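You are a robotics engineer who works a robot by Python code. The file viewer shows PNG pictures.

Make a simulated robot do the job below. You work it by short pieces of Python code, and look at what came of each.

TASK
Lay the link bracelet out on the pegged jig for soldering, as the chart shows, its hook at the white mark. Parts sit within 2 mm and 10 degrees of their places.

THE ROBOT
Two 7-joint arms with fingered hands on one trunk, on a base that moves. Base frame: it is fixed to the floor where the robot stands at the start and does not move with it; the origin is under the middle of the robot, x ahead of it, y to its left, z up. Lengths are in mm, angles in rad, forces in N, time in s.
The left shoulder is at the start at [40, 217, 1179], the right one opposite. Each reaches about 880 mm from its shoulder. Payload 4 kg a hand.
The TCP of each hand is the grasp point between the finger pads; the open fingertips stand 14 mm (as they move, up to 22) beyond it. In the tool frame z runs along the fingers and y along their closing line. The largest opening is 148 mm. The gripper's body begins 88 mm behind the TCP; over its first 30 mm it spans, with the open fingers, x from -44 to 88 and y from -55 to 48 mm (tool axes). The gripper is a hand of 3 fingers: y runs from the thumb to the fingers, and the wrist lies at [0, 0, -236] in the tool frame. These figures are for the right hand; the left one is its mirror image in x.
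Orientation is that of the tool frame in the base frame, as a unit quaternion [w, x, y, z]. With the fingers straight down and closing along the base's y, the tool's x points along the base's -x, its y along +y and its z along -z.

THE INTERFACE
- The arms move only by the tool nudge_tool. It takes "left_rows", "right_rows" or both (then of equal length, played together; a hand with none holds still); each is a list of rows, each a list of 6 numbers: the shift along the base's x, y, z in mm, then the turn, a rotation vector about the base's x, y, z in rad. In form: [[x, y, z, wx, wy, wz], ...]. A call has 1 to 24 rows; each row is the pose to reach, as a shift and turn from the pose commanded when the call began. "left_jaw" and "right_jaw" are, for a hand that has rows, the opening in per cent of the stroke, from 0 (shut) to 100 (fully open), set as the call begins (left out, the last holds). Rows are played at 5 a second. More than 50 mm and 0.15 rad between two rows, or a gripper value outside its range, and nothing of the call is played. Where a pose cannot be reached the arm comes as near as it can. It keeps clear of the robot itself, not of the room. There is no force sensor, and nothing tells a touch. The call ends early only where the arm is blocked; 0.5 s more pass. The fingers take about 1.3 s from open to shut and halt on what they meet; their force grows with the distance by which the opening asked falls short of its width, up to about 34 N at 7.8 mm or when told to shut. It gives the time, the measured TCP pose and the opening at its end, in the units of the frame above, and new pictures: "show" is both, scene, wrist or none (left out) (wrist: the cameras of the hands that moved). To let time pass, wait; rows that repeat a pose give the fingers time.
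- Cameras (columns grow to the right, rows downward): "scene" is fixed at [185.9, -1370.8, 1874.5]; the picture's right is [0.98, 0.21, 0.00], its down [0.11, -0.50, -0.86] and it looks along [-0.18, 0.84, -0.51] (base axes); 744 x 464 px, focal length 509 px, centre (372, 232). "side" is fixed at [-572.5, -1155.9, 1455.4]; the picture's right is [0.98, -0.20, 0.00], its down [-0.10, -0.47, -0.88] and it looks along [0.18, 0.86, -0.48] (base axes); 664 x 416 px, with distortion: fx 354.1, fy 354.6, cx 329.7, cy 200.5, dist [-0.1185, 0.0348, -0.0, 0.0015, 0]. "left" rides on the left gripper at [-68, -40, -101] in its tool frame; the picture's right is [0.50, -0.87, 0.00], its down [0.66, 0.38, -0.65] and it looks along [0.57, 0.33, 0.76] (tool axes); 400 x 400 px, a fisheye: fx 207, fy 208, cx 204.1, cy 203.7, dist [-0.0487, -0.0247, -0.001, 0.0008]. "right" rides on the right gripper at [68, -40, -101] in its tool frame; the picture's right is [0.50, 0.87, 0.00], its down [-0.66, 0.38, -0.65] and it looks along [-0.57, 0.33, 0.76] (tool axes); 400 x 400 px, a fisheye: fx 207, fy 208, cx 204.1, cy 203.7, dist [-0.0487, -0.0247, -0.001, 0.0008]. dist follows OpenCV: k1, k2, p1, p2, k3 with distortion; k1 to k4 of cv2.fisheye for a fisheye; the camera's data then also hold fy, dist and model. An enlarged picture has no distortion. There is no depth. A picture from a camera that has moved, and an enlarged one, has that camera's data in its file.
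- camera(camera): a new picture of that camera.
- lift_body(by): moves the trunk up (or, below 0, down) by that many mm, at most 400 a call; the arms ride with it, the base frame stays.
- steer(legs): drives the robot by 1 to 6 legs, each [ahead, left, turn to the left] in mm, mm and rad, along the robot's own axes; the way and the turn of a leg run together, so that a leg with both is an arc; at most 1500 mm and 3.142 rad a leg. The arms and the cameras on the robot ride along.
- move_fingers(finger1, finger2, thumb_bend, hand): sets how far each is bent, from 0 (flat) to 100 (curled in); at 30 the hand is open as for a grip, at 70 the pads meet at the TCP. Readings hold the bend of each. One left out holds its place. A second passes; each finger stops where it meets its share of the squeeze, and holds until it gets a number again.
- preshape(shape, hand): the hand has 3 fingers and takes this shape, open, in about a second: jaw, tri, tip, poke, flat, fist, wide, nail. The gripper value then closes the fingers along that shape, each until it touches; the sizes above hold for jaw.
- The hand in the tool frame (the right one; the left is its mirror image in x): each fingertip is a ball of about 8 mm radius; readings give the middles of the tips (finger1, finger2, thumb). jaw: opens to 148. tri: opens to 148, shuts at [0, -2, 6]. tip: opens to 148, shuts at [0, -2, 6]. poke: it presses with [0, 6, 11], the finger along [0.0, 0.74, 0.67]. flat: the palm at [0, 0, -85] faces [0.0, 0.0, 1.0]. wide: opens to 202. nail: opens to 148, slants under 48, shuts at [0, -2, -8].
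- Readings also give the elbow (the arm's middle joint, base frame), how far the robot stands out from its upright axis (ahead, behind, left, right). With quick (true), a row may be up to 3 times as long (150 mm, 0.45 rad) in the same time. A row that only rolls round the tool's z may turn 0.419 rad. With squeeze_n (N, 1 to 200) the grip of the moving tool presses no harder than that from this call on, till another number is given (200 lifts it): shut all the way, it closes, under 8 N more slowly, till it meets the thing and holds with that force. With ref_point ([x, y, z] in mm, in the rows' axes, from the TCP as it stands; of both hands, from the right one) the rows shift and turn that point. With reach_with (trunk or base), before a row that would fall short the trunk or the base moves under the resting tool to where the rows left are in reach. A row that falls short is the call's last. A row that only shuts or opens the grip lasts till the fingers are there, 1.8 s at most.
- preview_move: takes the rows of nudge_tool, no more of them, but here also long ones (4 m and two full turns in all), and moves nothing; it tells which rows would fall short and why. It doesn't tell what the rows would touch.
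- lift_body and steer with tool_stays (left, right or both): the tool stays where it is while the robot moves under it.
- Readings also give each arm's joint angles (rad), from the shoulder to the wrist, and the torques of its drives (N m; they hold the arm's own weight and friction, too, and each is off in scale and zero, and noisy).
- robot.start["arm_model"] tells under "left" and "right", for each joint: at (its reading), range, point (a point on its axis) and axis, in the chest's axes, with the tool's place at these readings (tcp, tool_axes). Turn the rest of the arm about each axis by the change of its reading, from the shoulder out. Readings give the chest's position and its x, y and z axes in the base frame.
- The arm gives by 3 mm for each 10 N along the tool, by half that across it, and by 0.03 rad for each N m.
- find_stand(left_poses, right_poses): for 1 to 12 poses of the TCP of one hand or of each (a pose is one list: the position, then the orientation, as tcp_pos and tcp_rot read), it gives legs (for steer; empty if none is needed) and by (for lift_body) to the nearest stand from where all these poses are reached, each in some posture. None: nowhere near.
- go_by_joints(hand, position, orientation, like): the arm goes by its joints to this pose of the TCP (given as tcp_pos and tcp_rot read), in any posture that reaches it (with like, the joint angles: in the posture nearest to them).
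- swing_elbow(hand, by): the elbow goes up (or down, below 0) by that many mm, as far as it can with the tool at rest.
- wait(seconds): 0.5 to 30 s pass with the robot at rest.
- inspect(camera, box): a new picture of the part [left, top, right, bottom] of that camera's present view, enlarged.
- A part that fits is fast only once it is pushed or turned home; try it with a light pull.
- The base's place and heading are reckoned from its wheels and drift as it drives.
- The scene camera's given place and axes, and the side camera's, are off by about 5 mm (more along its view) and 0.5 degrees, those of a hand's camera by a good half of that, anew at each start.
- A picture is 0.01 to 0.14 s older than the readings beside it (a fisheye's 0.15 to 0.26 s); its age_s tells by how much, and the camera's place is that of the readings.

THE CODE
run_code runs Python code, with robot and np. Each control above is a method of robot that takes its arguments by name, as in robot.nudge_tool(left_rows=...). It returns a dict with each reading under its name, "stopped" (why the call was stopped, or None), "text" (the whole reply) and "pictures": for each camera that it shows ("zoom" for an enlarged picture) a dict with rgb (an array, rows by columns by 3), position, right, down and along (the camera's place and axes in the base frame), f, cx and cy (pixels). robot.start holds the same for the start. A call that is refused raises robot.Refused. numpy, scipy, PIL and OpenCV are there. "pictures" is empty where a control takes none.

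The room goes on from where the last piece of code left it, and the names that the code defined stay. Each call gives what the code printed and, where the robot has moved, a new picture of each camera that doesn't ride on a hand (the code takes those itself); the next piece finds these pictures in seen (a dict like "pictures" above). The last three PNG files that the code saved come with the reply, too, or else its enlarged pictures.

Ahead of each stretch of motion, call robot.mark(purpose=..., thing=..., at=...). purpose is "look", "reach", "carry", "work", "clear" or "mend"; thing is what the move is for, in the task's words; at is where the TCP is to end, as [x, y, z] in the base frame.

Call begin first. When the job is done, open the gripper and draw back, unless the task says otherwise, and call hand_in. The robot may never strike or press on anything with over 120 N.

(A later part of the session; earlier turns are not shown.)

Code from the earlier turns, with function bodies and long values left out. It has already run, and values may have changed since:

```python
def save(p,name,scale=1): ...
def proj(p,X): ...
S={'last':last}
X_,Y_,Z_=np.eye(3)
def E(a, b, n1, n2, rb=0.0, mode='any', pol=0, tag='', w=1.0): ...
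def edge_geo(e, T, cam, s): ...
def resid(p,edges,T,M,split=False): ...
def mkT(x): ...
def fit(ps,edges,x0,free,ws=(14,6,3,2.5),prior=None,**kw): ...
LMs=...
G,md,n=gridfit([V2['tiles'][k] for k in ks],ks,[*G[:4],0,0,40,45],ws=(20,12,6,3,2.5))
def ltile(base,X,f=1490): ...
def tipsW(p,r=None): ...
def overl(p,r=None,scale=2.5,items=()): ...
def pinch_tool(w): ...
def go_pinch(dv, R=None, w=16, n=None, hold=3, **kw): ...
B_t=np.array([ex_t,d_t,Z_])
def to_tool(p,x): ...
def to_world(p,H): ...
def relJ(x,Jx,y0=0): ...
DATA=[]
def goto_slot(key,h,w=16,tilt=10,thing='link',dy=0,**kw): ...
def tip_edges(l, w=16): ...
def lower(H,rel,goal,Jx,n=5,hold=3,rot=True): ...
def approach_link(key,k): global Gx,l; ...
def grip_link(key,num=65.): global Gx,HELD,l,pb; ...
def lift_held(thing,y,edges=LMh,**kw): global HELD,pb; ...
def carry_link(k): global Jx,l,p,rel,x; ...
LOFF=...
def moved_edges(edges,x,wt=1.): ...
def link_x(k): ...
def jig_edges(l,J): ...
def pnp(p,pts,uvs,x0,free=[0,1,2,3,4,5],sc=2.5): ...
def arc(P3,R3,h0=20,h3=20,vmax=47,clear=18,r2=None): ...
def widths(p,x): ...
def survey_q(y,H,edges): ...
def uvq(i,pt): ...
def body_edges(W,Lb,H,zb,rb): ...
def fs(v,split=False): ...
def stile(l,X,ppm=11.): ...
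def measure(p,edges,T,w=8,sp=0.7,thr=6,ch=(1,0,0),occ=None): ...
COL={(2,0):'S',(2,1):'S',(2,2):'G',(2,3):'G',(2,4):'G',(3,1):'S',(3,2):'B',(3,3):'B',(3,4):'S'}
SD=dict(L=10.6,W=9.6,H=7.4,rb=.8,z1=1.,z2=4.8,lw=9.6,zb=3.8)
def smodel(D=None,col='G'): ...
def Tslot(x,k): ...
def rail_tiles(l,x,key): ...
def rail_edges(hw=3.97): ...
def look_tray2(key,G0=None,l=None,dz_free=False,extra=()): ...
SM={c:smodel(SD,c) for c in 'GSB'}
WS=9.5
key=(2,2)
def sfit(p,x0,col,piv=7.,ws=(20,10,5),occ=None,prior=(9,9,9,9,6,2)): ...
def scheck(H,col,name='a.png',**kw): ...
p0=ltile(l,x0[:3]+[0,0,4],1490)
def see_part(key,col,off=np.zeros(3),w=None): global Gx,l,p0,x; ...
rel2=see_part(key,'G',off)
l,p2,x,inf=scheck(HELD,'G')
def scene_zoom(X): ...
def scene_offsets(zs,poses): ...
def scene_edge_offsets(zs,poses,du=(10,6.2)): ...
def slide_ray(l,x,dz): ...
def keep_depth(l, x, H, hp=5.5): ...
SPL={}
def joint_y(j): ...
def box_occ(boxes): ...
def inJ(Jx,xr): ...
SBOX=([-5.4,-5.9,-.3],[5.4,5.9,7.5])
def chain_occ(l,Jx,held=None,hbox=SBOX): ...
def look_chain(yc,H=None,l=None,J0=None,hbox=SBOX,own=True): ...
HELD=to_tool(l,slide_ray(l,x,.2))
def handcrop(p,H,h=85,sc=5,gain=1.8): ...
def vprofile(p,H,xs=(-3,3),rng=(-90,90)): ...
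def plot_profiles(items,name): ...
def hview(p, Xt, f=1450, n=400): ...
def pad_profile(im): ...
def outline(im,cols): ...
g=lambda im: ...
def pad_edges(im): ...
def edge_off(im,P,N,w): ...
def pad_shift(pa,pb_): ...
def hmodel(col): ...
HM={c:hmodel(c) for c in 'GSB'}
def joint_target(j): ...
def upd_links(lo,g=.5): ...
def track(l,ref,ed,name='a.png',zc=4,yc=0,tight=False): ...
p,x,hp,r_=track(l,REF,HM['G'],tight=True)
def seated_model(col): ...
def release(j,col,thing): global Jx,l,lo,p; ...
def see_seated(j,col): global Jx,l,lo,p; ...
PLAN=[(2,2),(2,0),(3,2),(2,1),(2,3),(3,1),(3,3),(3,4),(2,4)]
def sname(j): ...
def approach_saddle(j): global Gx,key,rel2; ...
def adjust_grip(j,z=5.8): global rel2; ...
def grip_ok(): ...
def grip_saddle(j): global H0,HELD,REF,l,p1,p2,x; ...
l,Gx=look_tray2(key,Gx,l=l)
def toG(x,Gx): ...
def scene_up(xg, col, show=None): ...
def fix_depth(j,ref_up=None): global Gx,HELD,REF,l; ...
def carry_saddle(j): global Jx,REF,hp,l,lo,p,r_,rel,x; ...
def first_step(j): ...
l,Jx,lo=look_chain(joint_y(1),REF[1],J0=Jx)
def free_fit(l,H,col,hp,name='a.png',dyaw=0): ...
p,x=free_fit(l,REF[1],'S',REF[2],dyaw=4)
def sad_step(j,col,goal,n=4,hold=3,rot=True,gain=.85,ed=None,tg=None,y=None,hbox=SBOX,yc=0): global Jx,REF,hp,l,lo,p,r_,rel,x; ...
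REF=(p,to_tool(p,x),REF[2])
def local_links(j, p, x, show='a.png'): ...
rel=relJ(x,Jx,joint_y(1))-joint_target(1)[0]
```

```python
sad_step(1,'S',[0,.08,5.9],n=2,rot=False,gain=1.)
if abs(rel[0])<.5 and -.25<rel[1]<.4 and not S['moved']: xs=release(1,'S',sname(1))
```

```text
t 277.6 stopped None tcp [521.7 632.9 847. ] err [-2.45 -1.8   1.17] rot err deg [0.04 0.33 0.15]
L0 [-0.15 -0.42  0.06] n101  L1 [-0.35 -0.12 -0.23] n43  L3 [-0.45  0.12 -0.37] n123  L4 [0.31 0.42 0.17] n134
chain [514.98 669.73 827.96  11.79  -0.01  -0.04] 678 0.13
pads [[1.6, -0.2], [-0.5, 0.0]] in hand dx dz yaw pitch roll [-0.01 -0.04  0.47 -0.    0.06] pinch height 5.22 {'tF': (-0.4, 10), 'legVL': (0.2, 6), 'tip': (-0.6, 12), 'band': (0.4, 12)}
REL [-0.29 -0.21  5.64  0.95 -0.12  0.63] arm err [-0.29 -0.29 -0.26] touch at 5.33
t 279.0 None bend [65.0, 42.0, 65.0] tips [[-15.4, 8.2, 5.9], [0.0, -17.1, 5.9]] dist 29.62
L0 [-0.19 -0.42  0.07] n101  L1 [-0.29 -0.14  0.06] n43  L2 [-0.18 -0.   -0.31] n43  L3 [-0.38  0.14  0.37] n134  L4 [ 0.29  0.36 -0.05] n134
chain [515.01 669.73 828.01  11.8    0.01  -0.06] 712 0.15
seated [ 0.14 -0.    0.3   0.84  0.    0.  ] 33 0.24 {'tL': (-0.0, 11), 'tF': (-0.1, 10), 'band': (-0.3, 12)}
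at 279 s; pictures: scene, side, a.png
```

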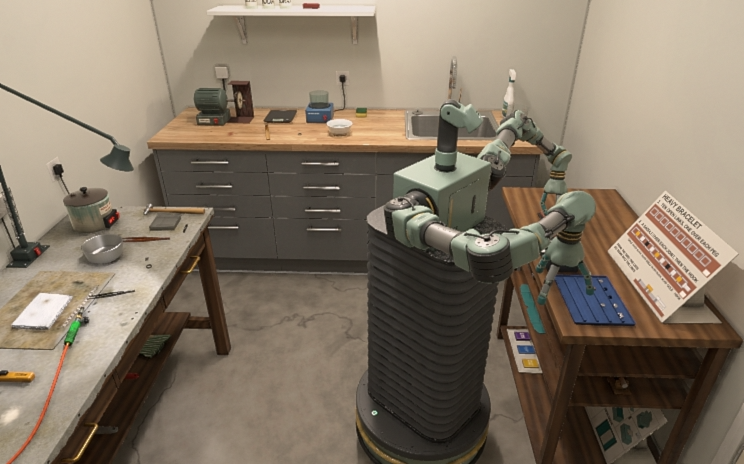

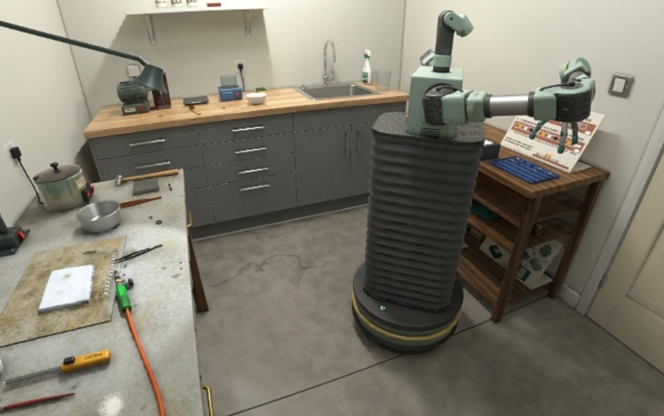

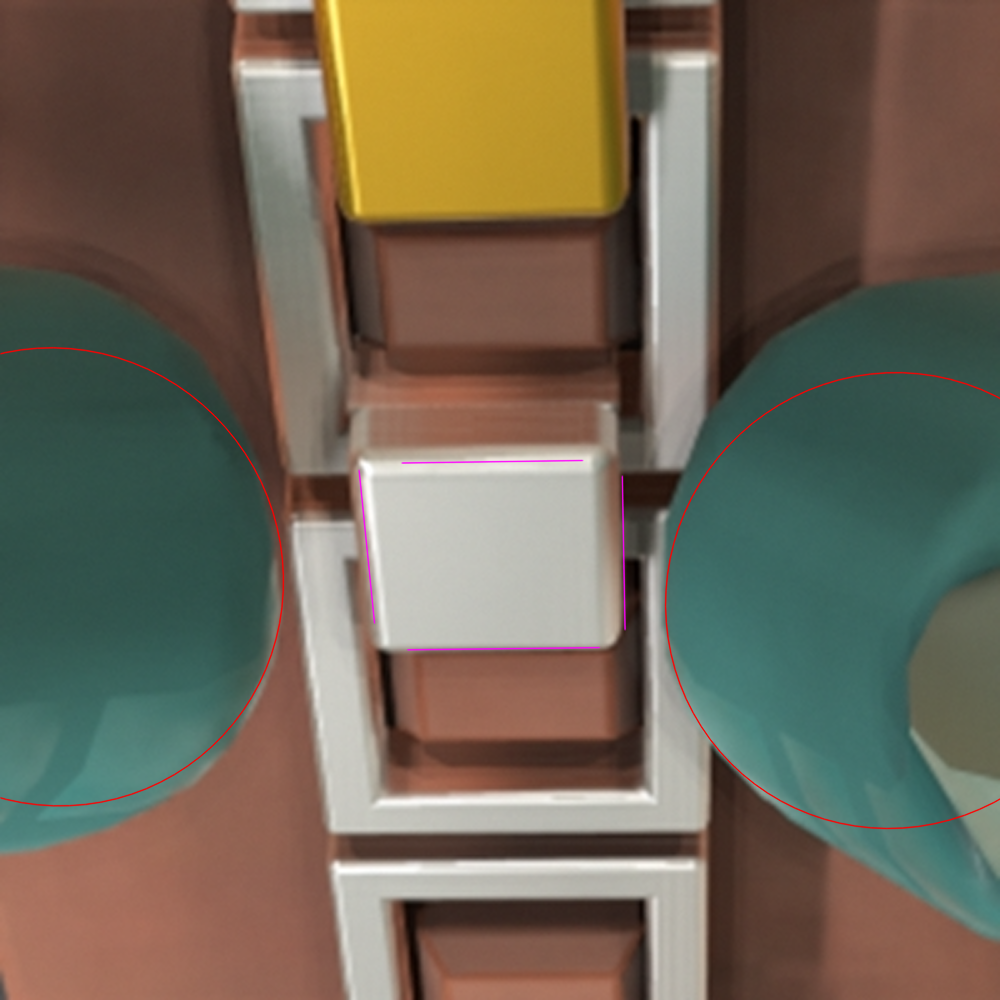

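```python
LOFF[2]=(-.28,-.1,-.15);LOFF[3]=(-.4,.18,.05);LOFF[4]=(.34,.36,.1)
def approach_saddle(j):
    global Gx,key,rel2
    key=PLAN[j];col=COL[key]
    r=goto_slot(key,16,w=WS,thing=sname(j),squeeze_n=3);Gx=G.copy()
    rel=see_part(key,col);assert np.abs(rel[:2]).max()<3.5 and 12<rel[2]<20
    S['toff']=S['toff']-.4*(rel-[0,0,16])@B_t
    cmd=np.array([0,0,5.55-16])-(rel-[0,0,16])*.65;go_pinch(cmd@B_t,w=WS,n=4,hold=3)
    rel2=see_part(key,col);print('move err',rel2-rel-cmd)
    save({'rgb':overl(p0,items=[(SM[col],mkT(x),(255,0,255))])},'a.png')
approach_saddle(2);plot_profiles([(p0,to_tool(p0,x))],'b.png');print(scene_up(toG(x,Gx),'B','c.png'))
```

```text
arc len 583 rows 17 step 44 up 90 100 part clear 28 top 911
t 283.3 stopped None tcp [673.4 119.6 835.6] err [-2.38 -0.12  2.73] rot err deg [ 0.28  0.5  -0.08]
tray [570.39  15.43 811.2   10.19  -0.09  -0.23] dz -0.00 0.31 559
part off [ 0.06 -0.04  0.  ] 0.5340475067859316 55 0.29 pinch rel [-0.65  0.17 16.7 ]
t 284.8 stopped None tcp [672.5 118.4 823.2] err [-3.71 -1.29  1.24] rot err deg [ 0.18  0.52 -0.34]
tray [570.77  15.85 810.64  10.3    0.02  -0.32] dz -0.00 0.34 572
part off [0.05 0.03 0.  ] 0.4880426448352573 54 0.35 pinch rel [-0.68 -0.19  3.99]
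move err [-0.46 -0.25 -1.81]
(-0.506356302648786, {'tF': -0.18, 'tN': -0.18})
at 285 s; pictures: scene, side, a.png, b.png, c.png
```

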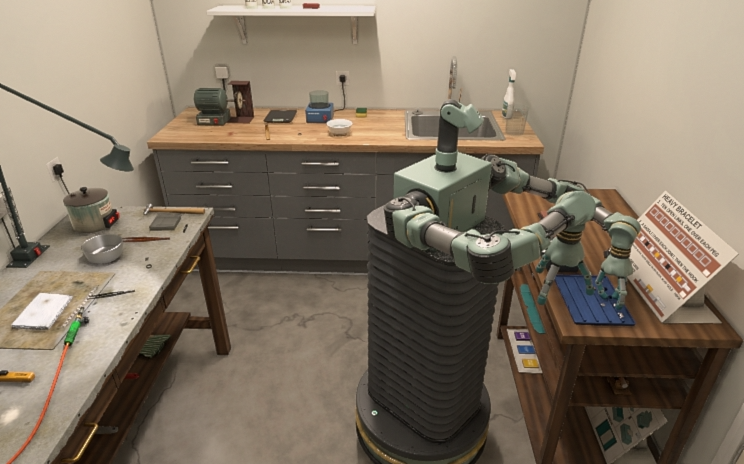

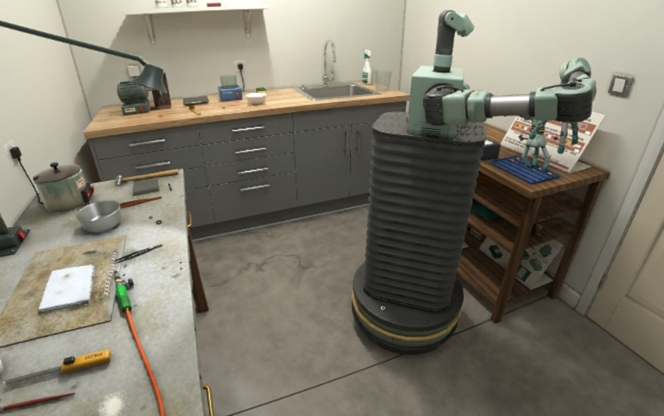

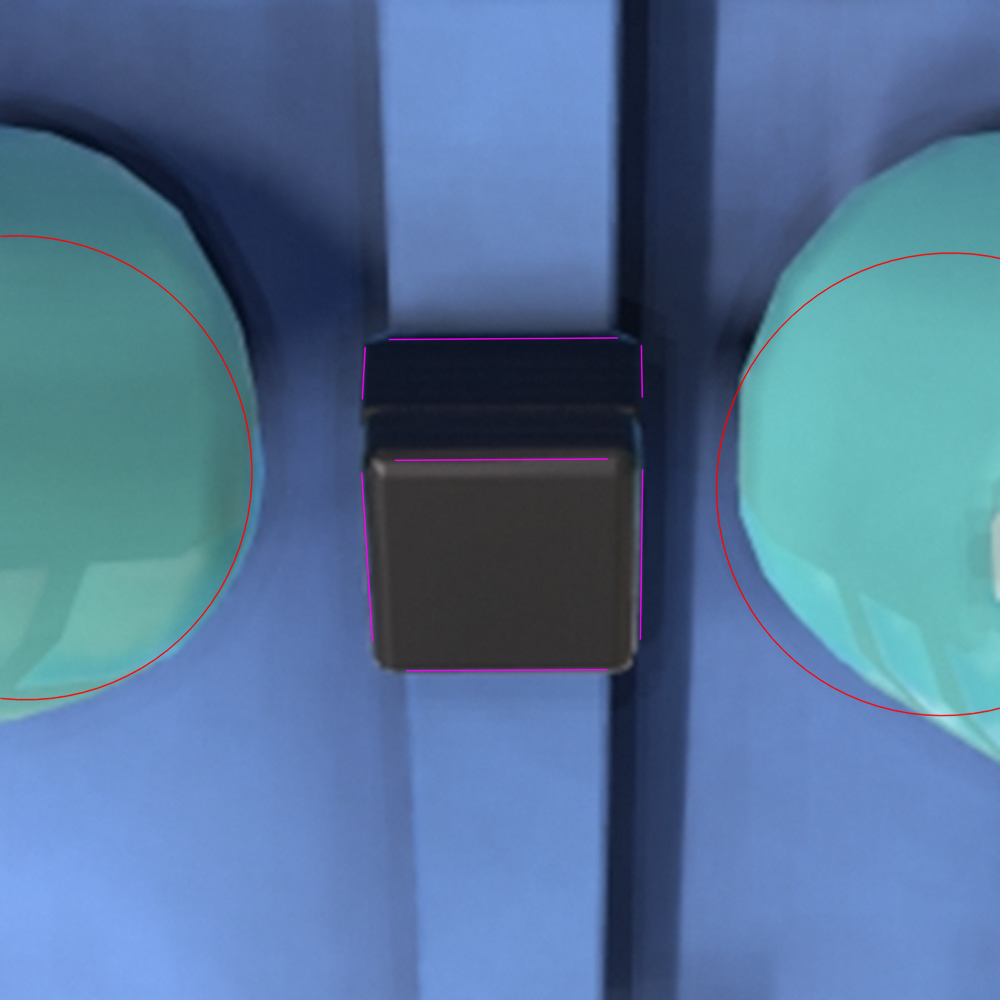

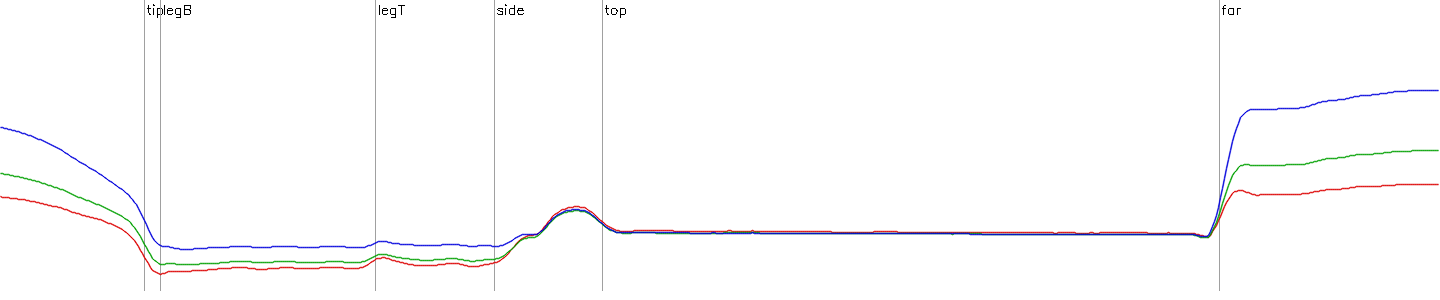

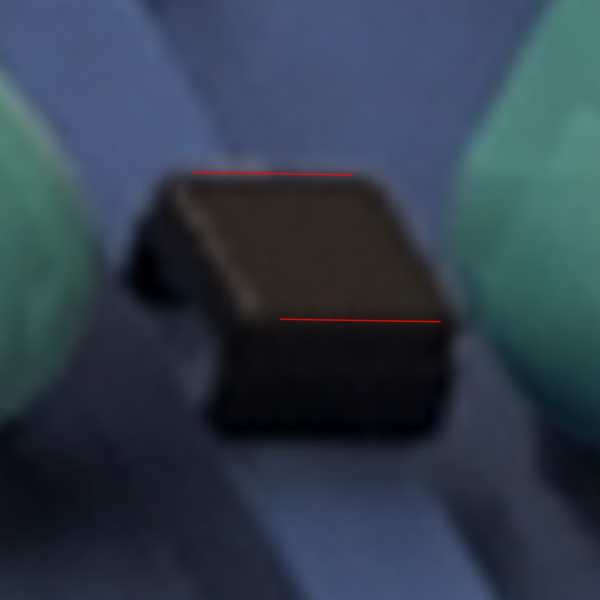

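```python
SM['B']=[dict(e,thr=1.5) if e['tag']=='legT' else e for e in SM['G']];HM['B']=HM['G']
def adjust_grip(j,z=5.8):
    global rel2
    cmd=(np.array([0,0,z])-rel2)*[.8,.8,1.];go_pinch(cmd@B_t,w=WS,n=2,hold=3);rel2=see_part(PLAN[j],COL[PLAN[j]])
adjust_grip(2);print(S['P'])
if grip_ok():
    UP0=scene_up(toG(x,Gx),'B');print(UP0);grip_saddle(2);plot_profiles([(p2,HELD)],'c.png')
```

```text
t 285.9 stopped None tcp [674.7 118.9 824.7] err [-2.03 -1.03  0.92] rot err deg [ 0.24  0.39 -0.18]
tray [569.08  16.33 811.01  10.29  -0.06  -0.16] dz -0.00 0.29 600
part off [0.03 0.07 0.  ] 0.4989508986959237 65 0.36 pinch rel [ 0.42 -0.37  6.35]
[676.73 119.93 823.78]
(-0.5642579684499748, {'tF': -0.17, 'tN': -0.18})
t 287.2 None bend [66.0, 42.0, 67.0] tips [[-12.7, 7.6, 5.9], [-0.4, -14.8, 6.5]] dist 25.56
t 288.3 bend [67.0, 42.0, 66.0] tips [[-11.9, 7.4, 5.5], [-0.4, -14.8, 6.5]] dist 25.02 [674.7, 118.9, 824.6]
held moved: tips [ 0.82 -1.52 -0.  ] top [ 0.89 -1.47 -0.  ] [ 2.61 -0.45  0.59] 42 0.26 {'tF': (0.1, 10), 'legB': (1.3, 11), 'legT': (0.0, 11), 'legVL': (0.0, 5)}
t 289.6 stopped None tcp [674.5 118.7 827.6] err [-2.23 -1.23  0.22] rot err deg [ 0.24  0.39 -0.18]
held moved: tips [-0.48  0.2  -0.  ] top [-0.43  0.15 -0.  ] [-1.7   0.37  0.46] 41 0.26 {'tF': (0.1, 10), 'legB': (0.5, 11), 'legT': (0.1, 11), 'legVL': (0.1, 3), 'legVR': (2.0, 1)}
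pinch height 6.3478516082542455 6.302311465366779 pads [[0.1, -2.6], [-5.5, 0.7]] tilt [1.3  0.02 0.95]
at 290 s; pictures: scene, side, a.png, b.png, c.png
```

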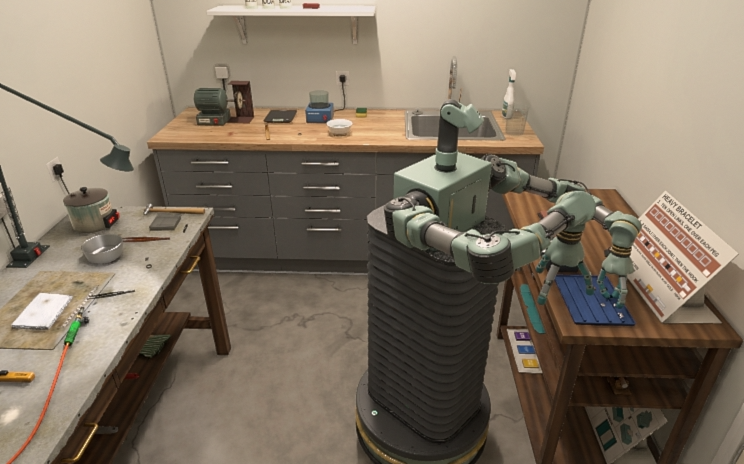

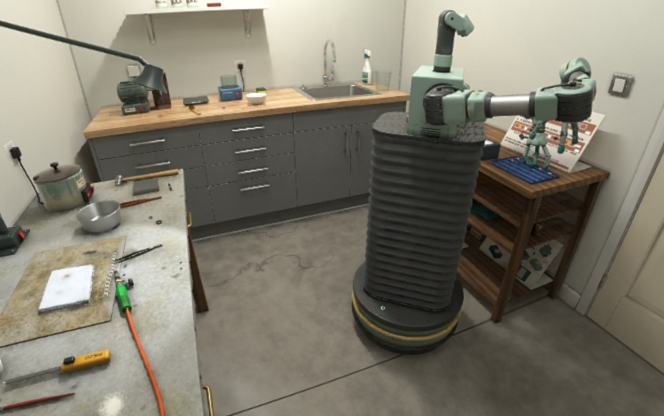

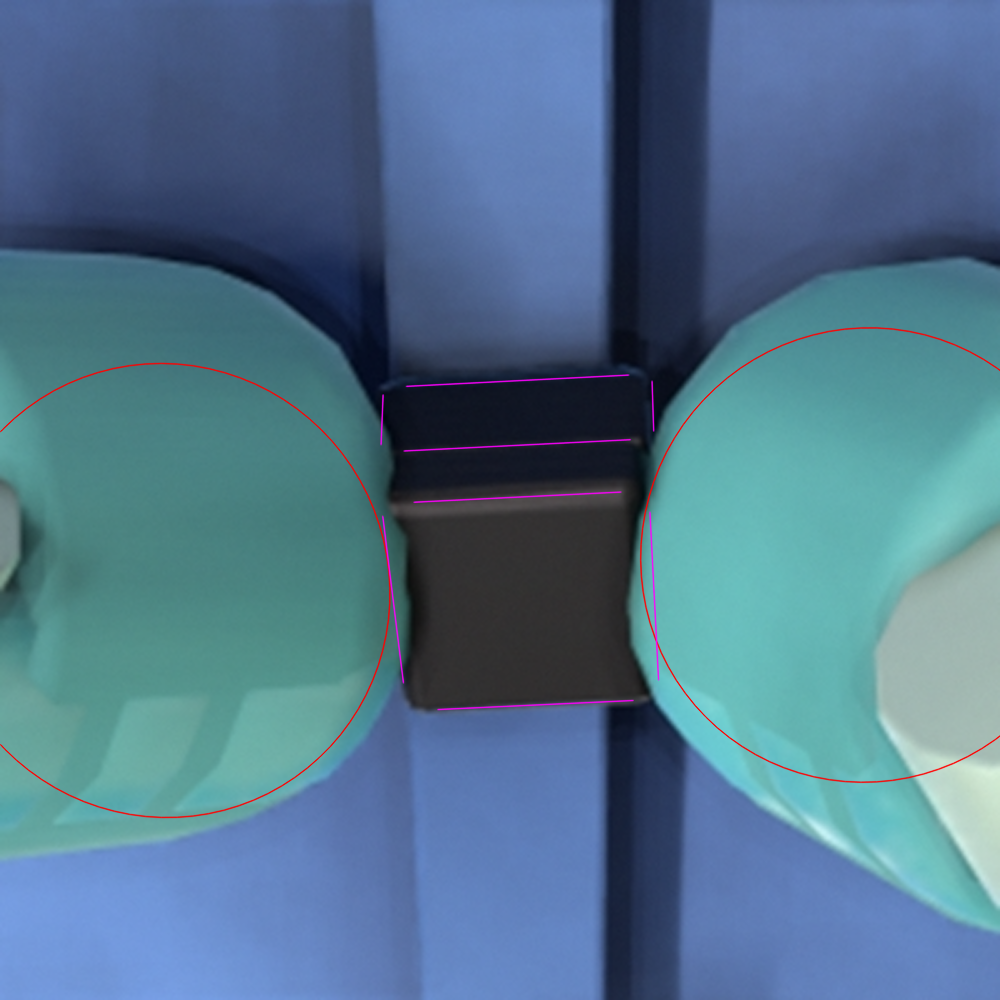

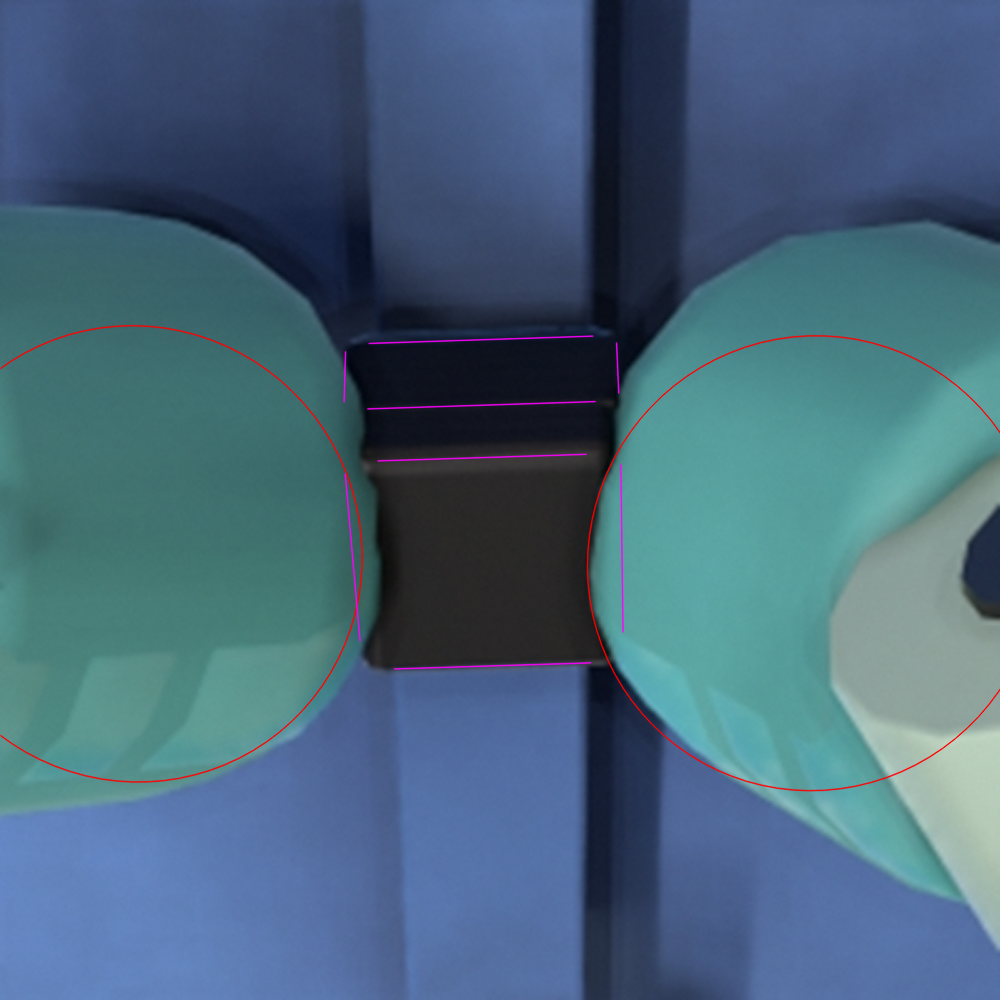

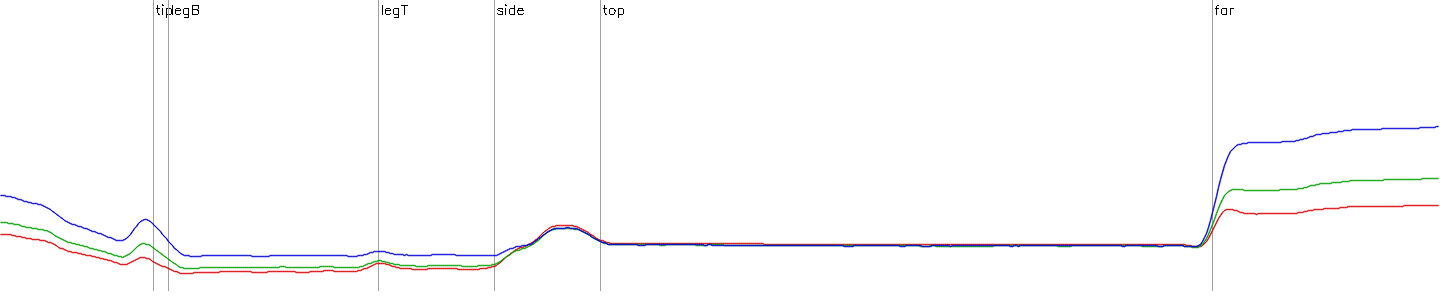

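```python
print('pads vs silver at lift',np.round(pad_shift(S['ref0'][0],p2),1))
fix_depth(2,UP0[0]);print(REF[2])
b=seen['scene'];uv=proj(b,x[:3]+[0,0,4])[0]
zs=robot.inspect(camera='scene',box=[int(uv[0]-31),int(uv[1]-19),int(uv[0]+31),int(uv[1]+19)])['pictures']['zoom'];save(zs,'b.png',1.5)
```

```text
pads vs silver at lift [[ 9.   1.8]
 [-6.6  0.2]]
tray [570.37  16.45 810.23  10.15   0.02  -0.2 ] dz -0.00 0.32 524
scene 0.42120139673352364 {'tF': -0.34, 'tN': -0.36} depth fix 0.3128442429153963
6.0233204953260016
at 290 s; pictures: c.png, b.png
```

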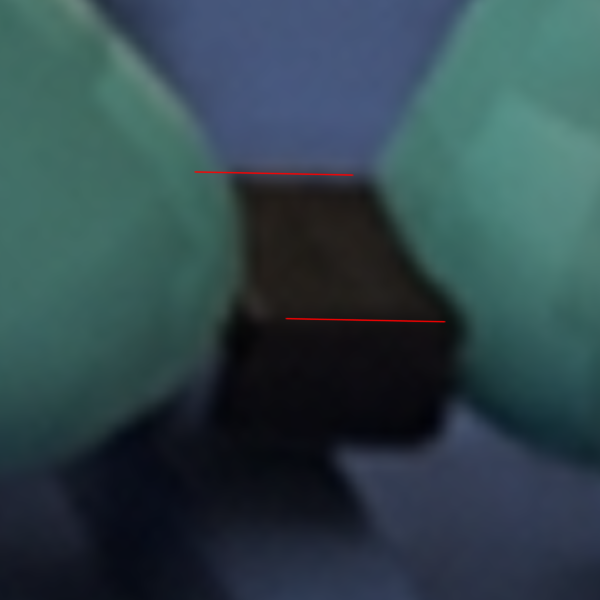

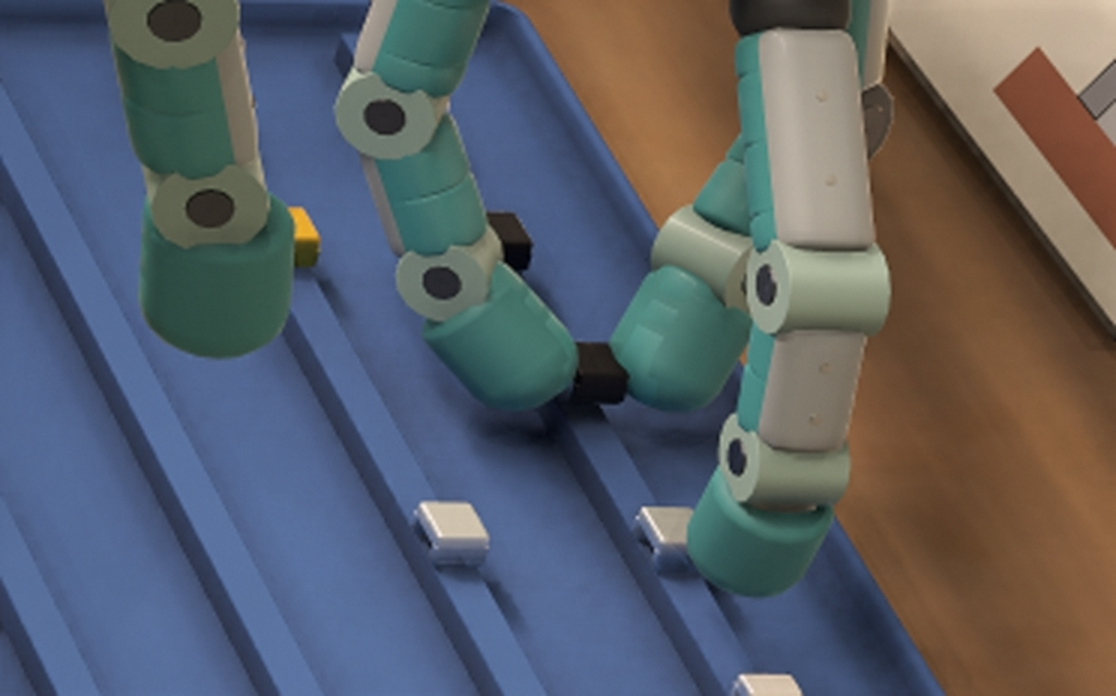

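```python
carry_saddle(2);print(tip_edges(l,WS))
```

```text
arc len 558 rows 16 step 45 up 100 80 part clear 28 top 911
t 293.7 stopped None tcp [527.3 612.6 859.4] err [-2.32 -0.38  1.58] rot err deg [0.07 0.16 0.09]
L0 [-0.15 -0.42 -0.04] n87  L1 [-0.29 -0.18 -0.03] n57  L2 [-0.4  -0.08 -0.04] n87  L3 [-0.42  0.21 -0.05] n38  L4 [0.57 0.35 0.03] n48  L5 [-0.46  0.01  0.21] n117
chain [514.51 669.01 828.42  11.85  -0.06  -0.01] 635 0.19
pads [[-0.6, -0.4], [-1.3, 0.1]] in hand dx dz yaw pitch roll [ 0.    0.04  1.6  -2.2   0.02] pinch height 5.98 {'tF': (-1.4, 10), 'tip': (-0.5, 12), 'band': (-0.0, 12)}
REL [-0.12 -0.46 17.82  1.54 -2.11  0.2 ] target (array([-0.35,  0.04,  0.  , -0.05,  0.  ,  0.  ]), np.float64(0.5234169584958117), np.float64(0.5546688976092938))
[[-3.61 -2.03]
 [ 3.44 -2.27]]
at 294 s; pictures: scene, side, a.png, b.png
```

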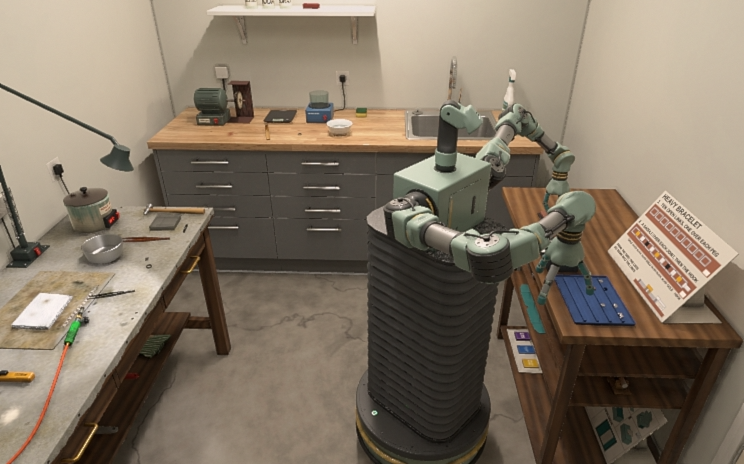

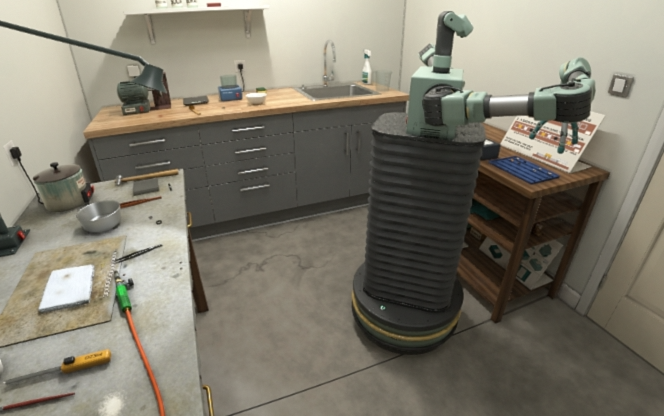

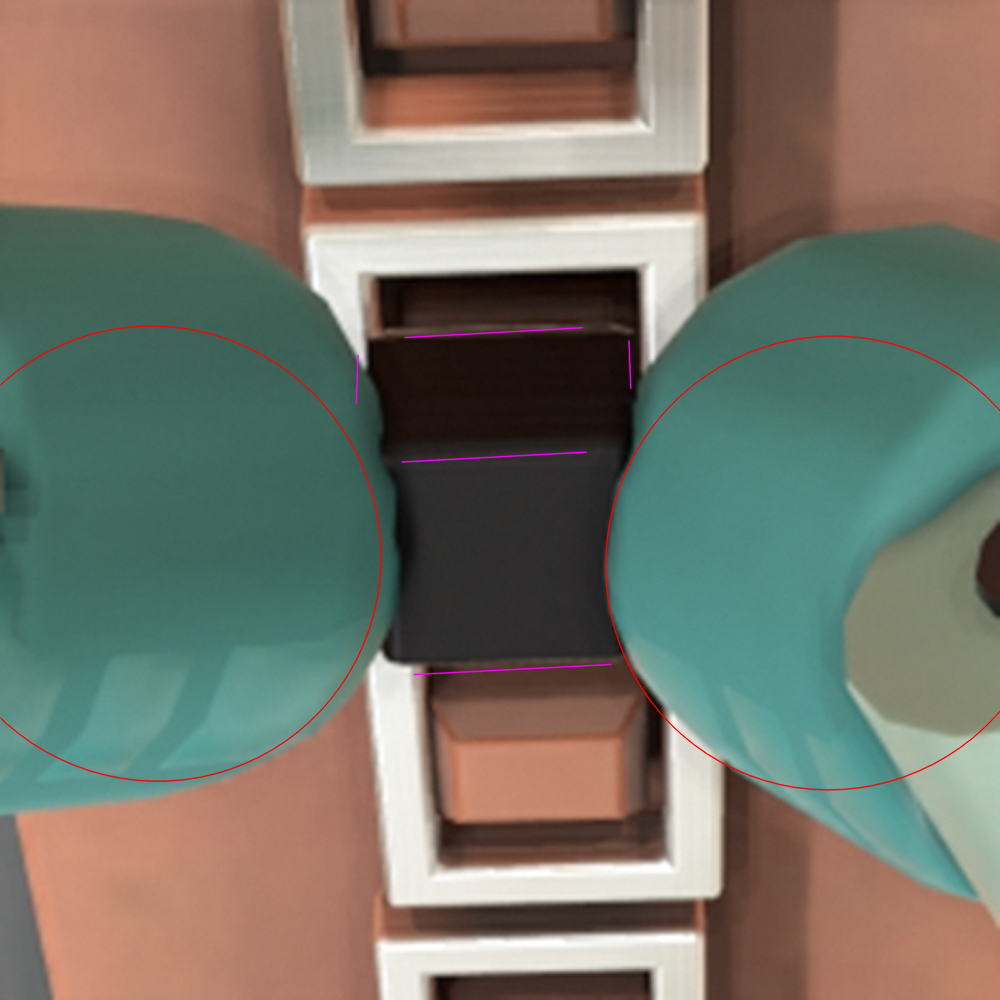

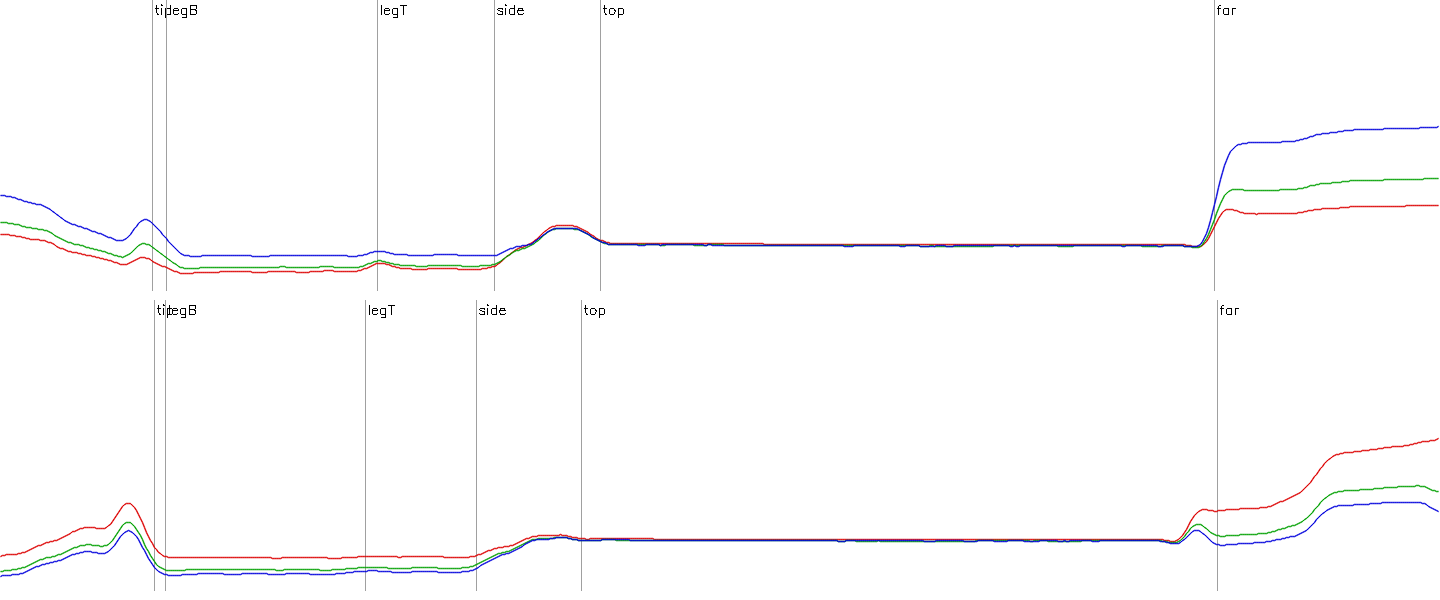

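```python
def calib_edges(ed,p,x,w=3):
    ed=[dict(e) for e in ed];T=mkT(x);M=measure(p,ed,T,w,thr=1.5)
    for i,v in resid(p,ed,T,M,True).items():
        if ed[i]['tag'][:4]=='legV' or len(v)<5: continue
        Q=edge_geo(ed[i],T,p['position'],[.5])[0];g=(proj(p,Q+T[0][:,1]*.1)-proj(p,Q))[0]@M[i][2][0]*10;d=np.median(v)/ed[i]['w']/g
        ed[i]['a']=ed[i]['a']+Y_*d;ed[i]['b']=ed[i]['b']+Y_*d;print(ed[i]['tag'],round(d,2),end='; ')
    print();return ed
hy,H_=SD['L']/2,SD['H']
eb=[dict(E([-3,hy-.28,0],[3,hy-.28,0],Y_,-Z_,0.,'any',2,'tip'),sp=.5,thr=2),dict(E([-3,hy-.1,H_-.45],[3,hy-.1,H_-.45],Z_,Y_,0.,'any',1,'band'),sp=.5,thr=1.2,ch=(.33,.33,.33))]
eb+=[dict(e,pol=-1,ch=(.4,.4,.2),a=e['a']*[.8,1,1],b=e['b']*[.8,1,1],thr=2) for e in HM['G'] if e['tag']=='tF']
HM['B']=calib_edges(eb,p2,to_world(p2,HELD))
REF=S['ref0'];p,x,hp,r_=track(l,REF,HM['B']);rel=relJ(x,Jx,joint_y(2))-joint_target(2)[0];print(rel)
plot_profiles([(p2,HELD),(p,to_tool(p,x))],'b.png')
```

```text
tip -0.04; band -0.21; tF 0.03; 
pads [[-0.6, -0.4], [-1.3, 0.1]] in hand dx dz yaw pitch roll [ 0.   -0.2   0.8   0.55  0.02] pinch height 6.22 {'tip': (-0.2, 12), 'band': (0.0, 12), 'tF': (-0.5, 8)}
[-0.13 -0.18 17.58  0.73  0.63  0.2 ]
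at 294 s; pictures: a.png, b.png
```

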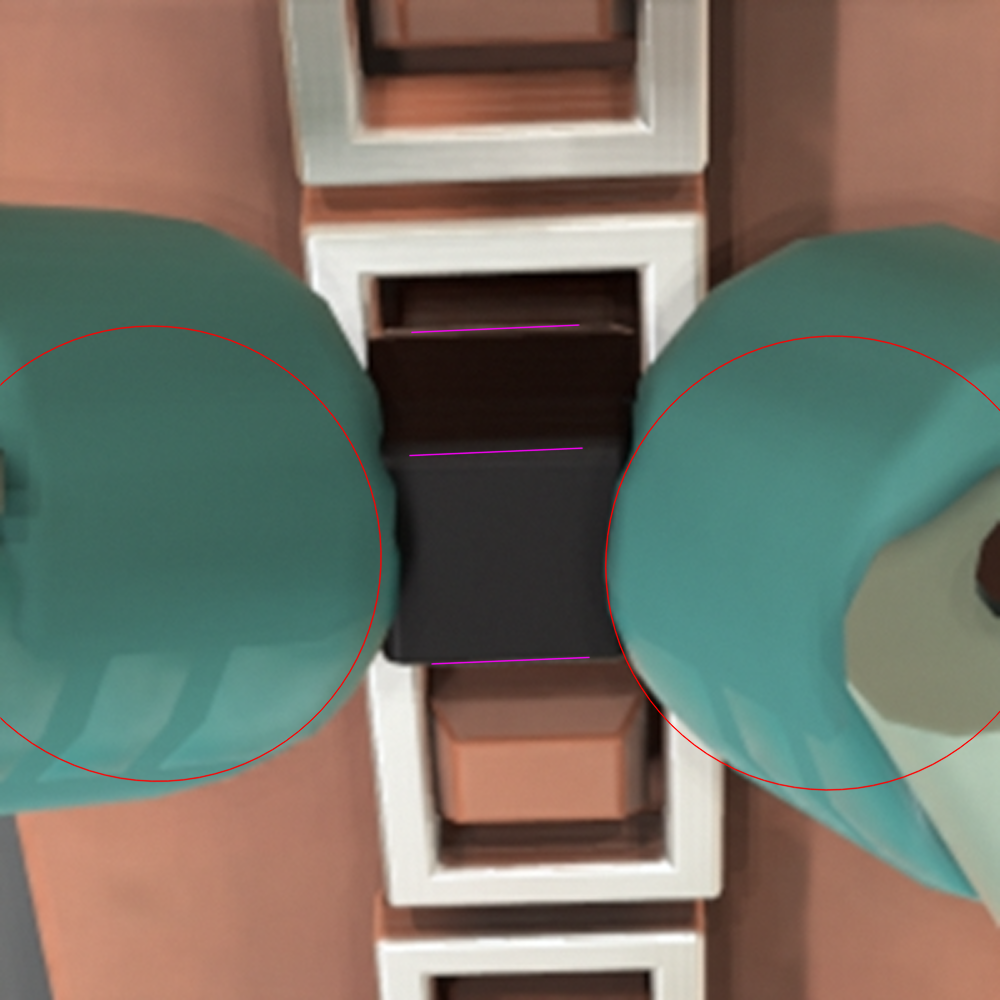

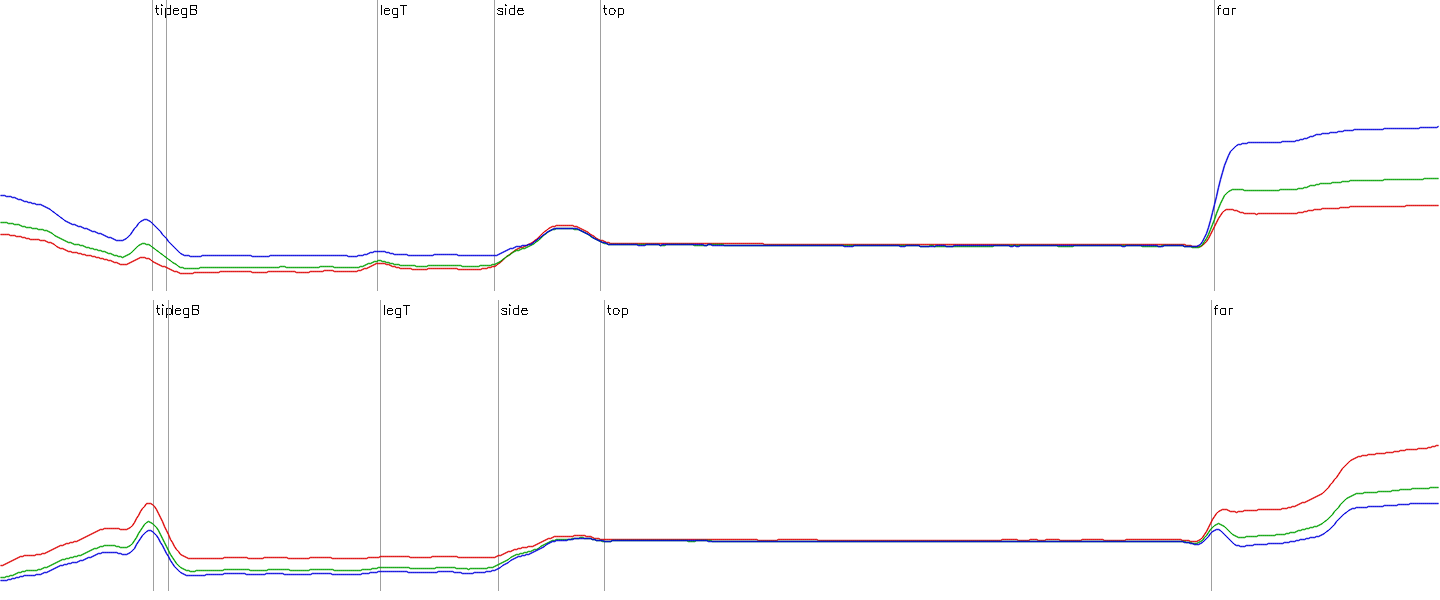

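```python
REF=(p,to_tool(p,x),hp)
sad_step(2,'B',[0,-.35,5.7+.3*(rel[2]-17)],n=4,gain=.75,ed=HM['B']);local_links(2,p,x,'b.png')
```

```text
t 295.7 stopped None tcp [528.1 612.2 847.8] err [-1.49 -0.78  1.62] rot err deg [ 0.    0.09 -0.07]
L0 [-0.16 -0.41  0.02] n87  L1 [-0.31 -0.21 -0.05] n56  L2 [-0.64  0.41 -0.29] n39  L4 [ 0.37  0.24 -0.64] n103  L5 [-0.53  0.06  0.07] n117
chain [516.04 668.75 828.23  11.76   0.01   0.21] 634 0.12
pads [[-0.2, 0.6], [2.3, -0.7]] in hand dx dz yaw pitch roll [-0.   -0.1   0.01  0.52  0.01] pinch height 6.32 {'tip': (0.9, 10), 'band': (-0.2, 12), 'tF': (0.8, 8)}
REL [-0.19 -0.04  6.8  -0.17  0.32 -0.32] arm err [-0.15  0.26  0.93] touch at 4.23
link y {2: {}, 3: {'oF': 0.16, 'iF': 0.27}} table -0.1 0.18
at 296 s; pictures: scene, side, a.png, b.png
```

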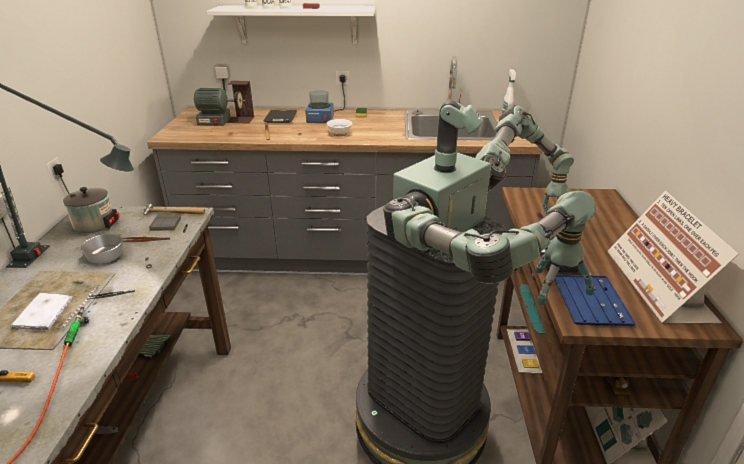

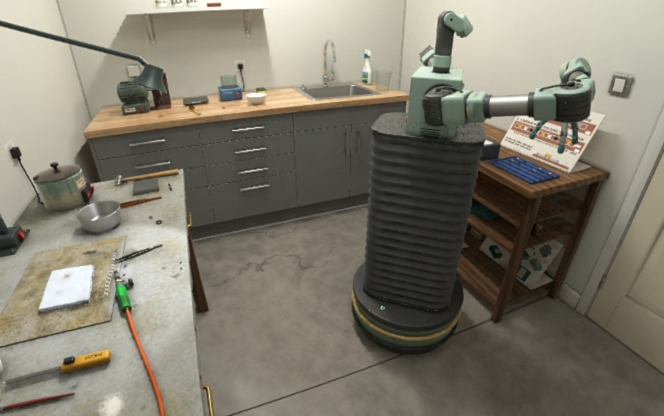

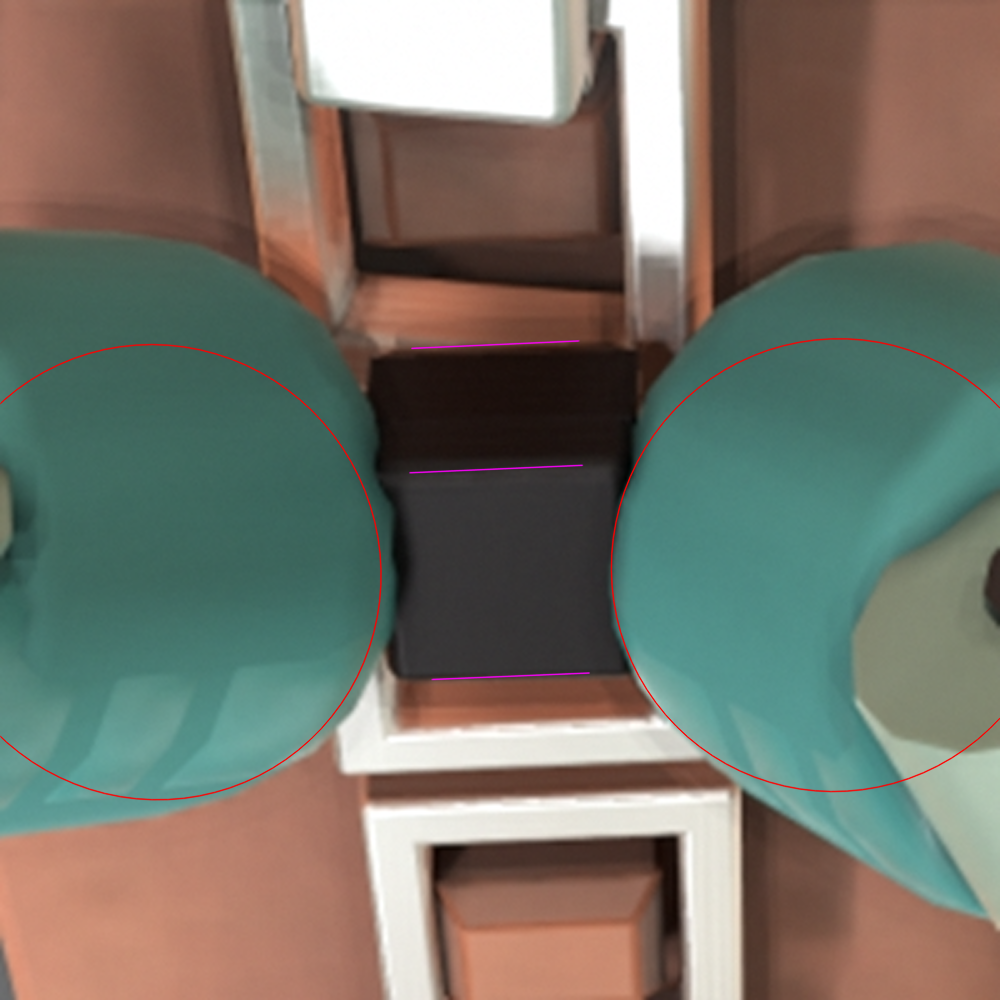

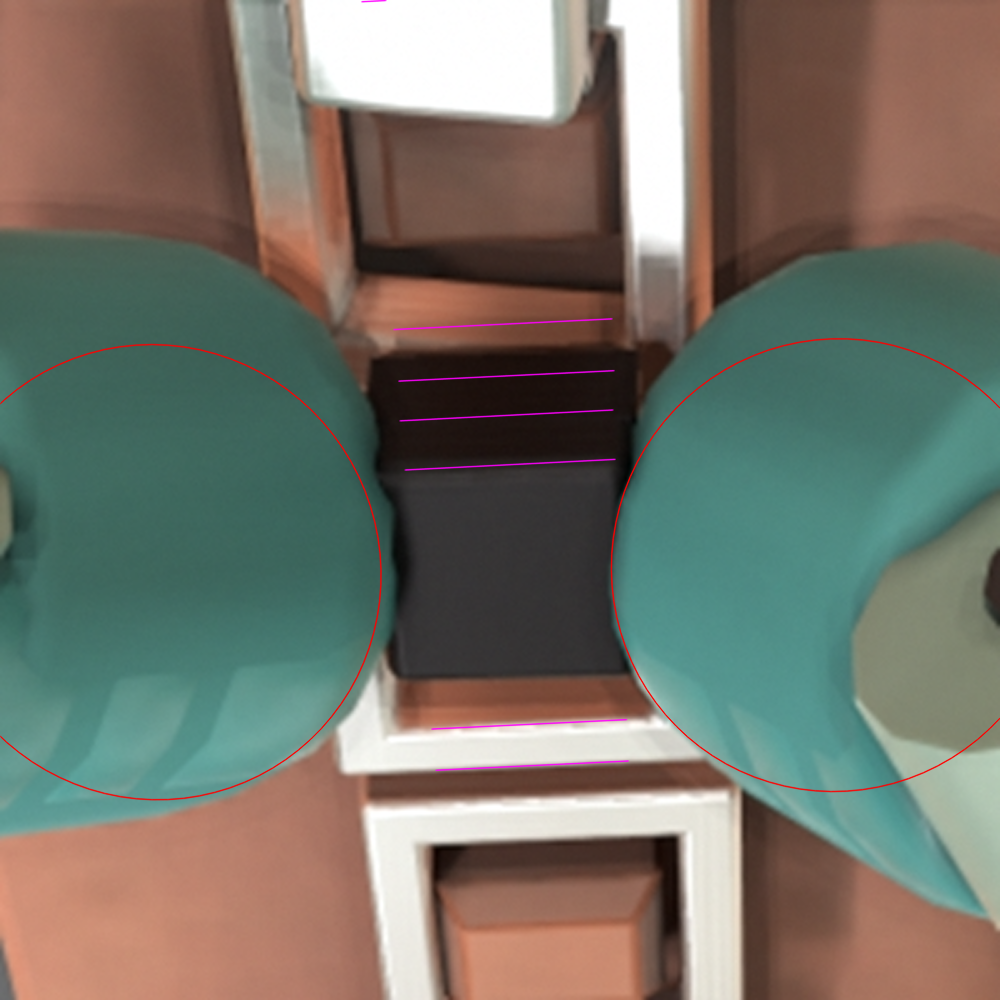

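```python
R,t=mkT(Jx);print((tipsW(l)-t)@R-[0,joint_y(2),0],(l['tcp']+l['Rt']@pinch_tool(WS)-t)@R-[0,joint_y(2),0],S['last']['left_bend'])
q=ltile(l,t+R@np.array([0,-38,4.]),1100);save(q,'a.png',2.5)
q2=ltile(l,t+R@np.array([0,-45,4.]),560);save(q2,'b.png',2.5)
xk,inf=fit(q,LMs,inJ(Jx,[-1,-42,1.3,0,0,-13]),[0,1,2,3,4,5],ws=(8,4,2.5),occ=S['occ'],prior=[1,1,1,3,3,9]);print(relJ(xk,Jx,-42),inf['n'],inf['med'])
b=seen['side'];uv=proj(b,t+R@np.array([0,-45,4.]))[0];print(uv)
zs=robot.inspect(camera='side',box=[int(uv[0]-55),int(uv[1]-35),int(uv[0]+55),int(uv[1]+35)])['pictures']['zoom'];save(zs,'c.png',1.2)
```

```text
[[-12.99   0.84  13.52]
 [ -3.64 -65.95  25.45]
 [ 11.18  -0.78  13.13]] [-0.58  0.47 12.97] [67.0, 42.0, 67.0]
[ -0.19  -1.48   1.3    0.11  -4.91 -15.76] 49 0.19005371471237156
[452.16 132.06]
at 296 s; pictures: a.png, b.png, c.png
```

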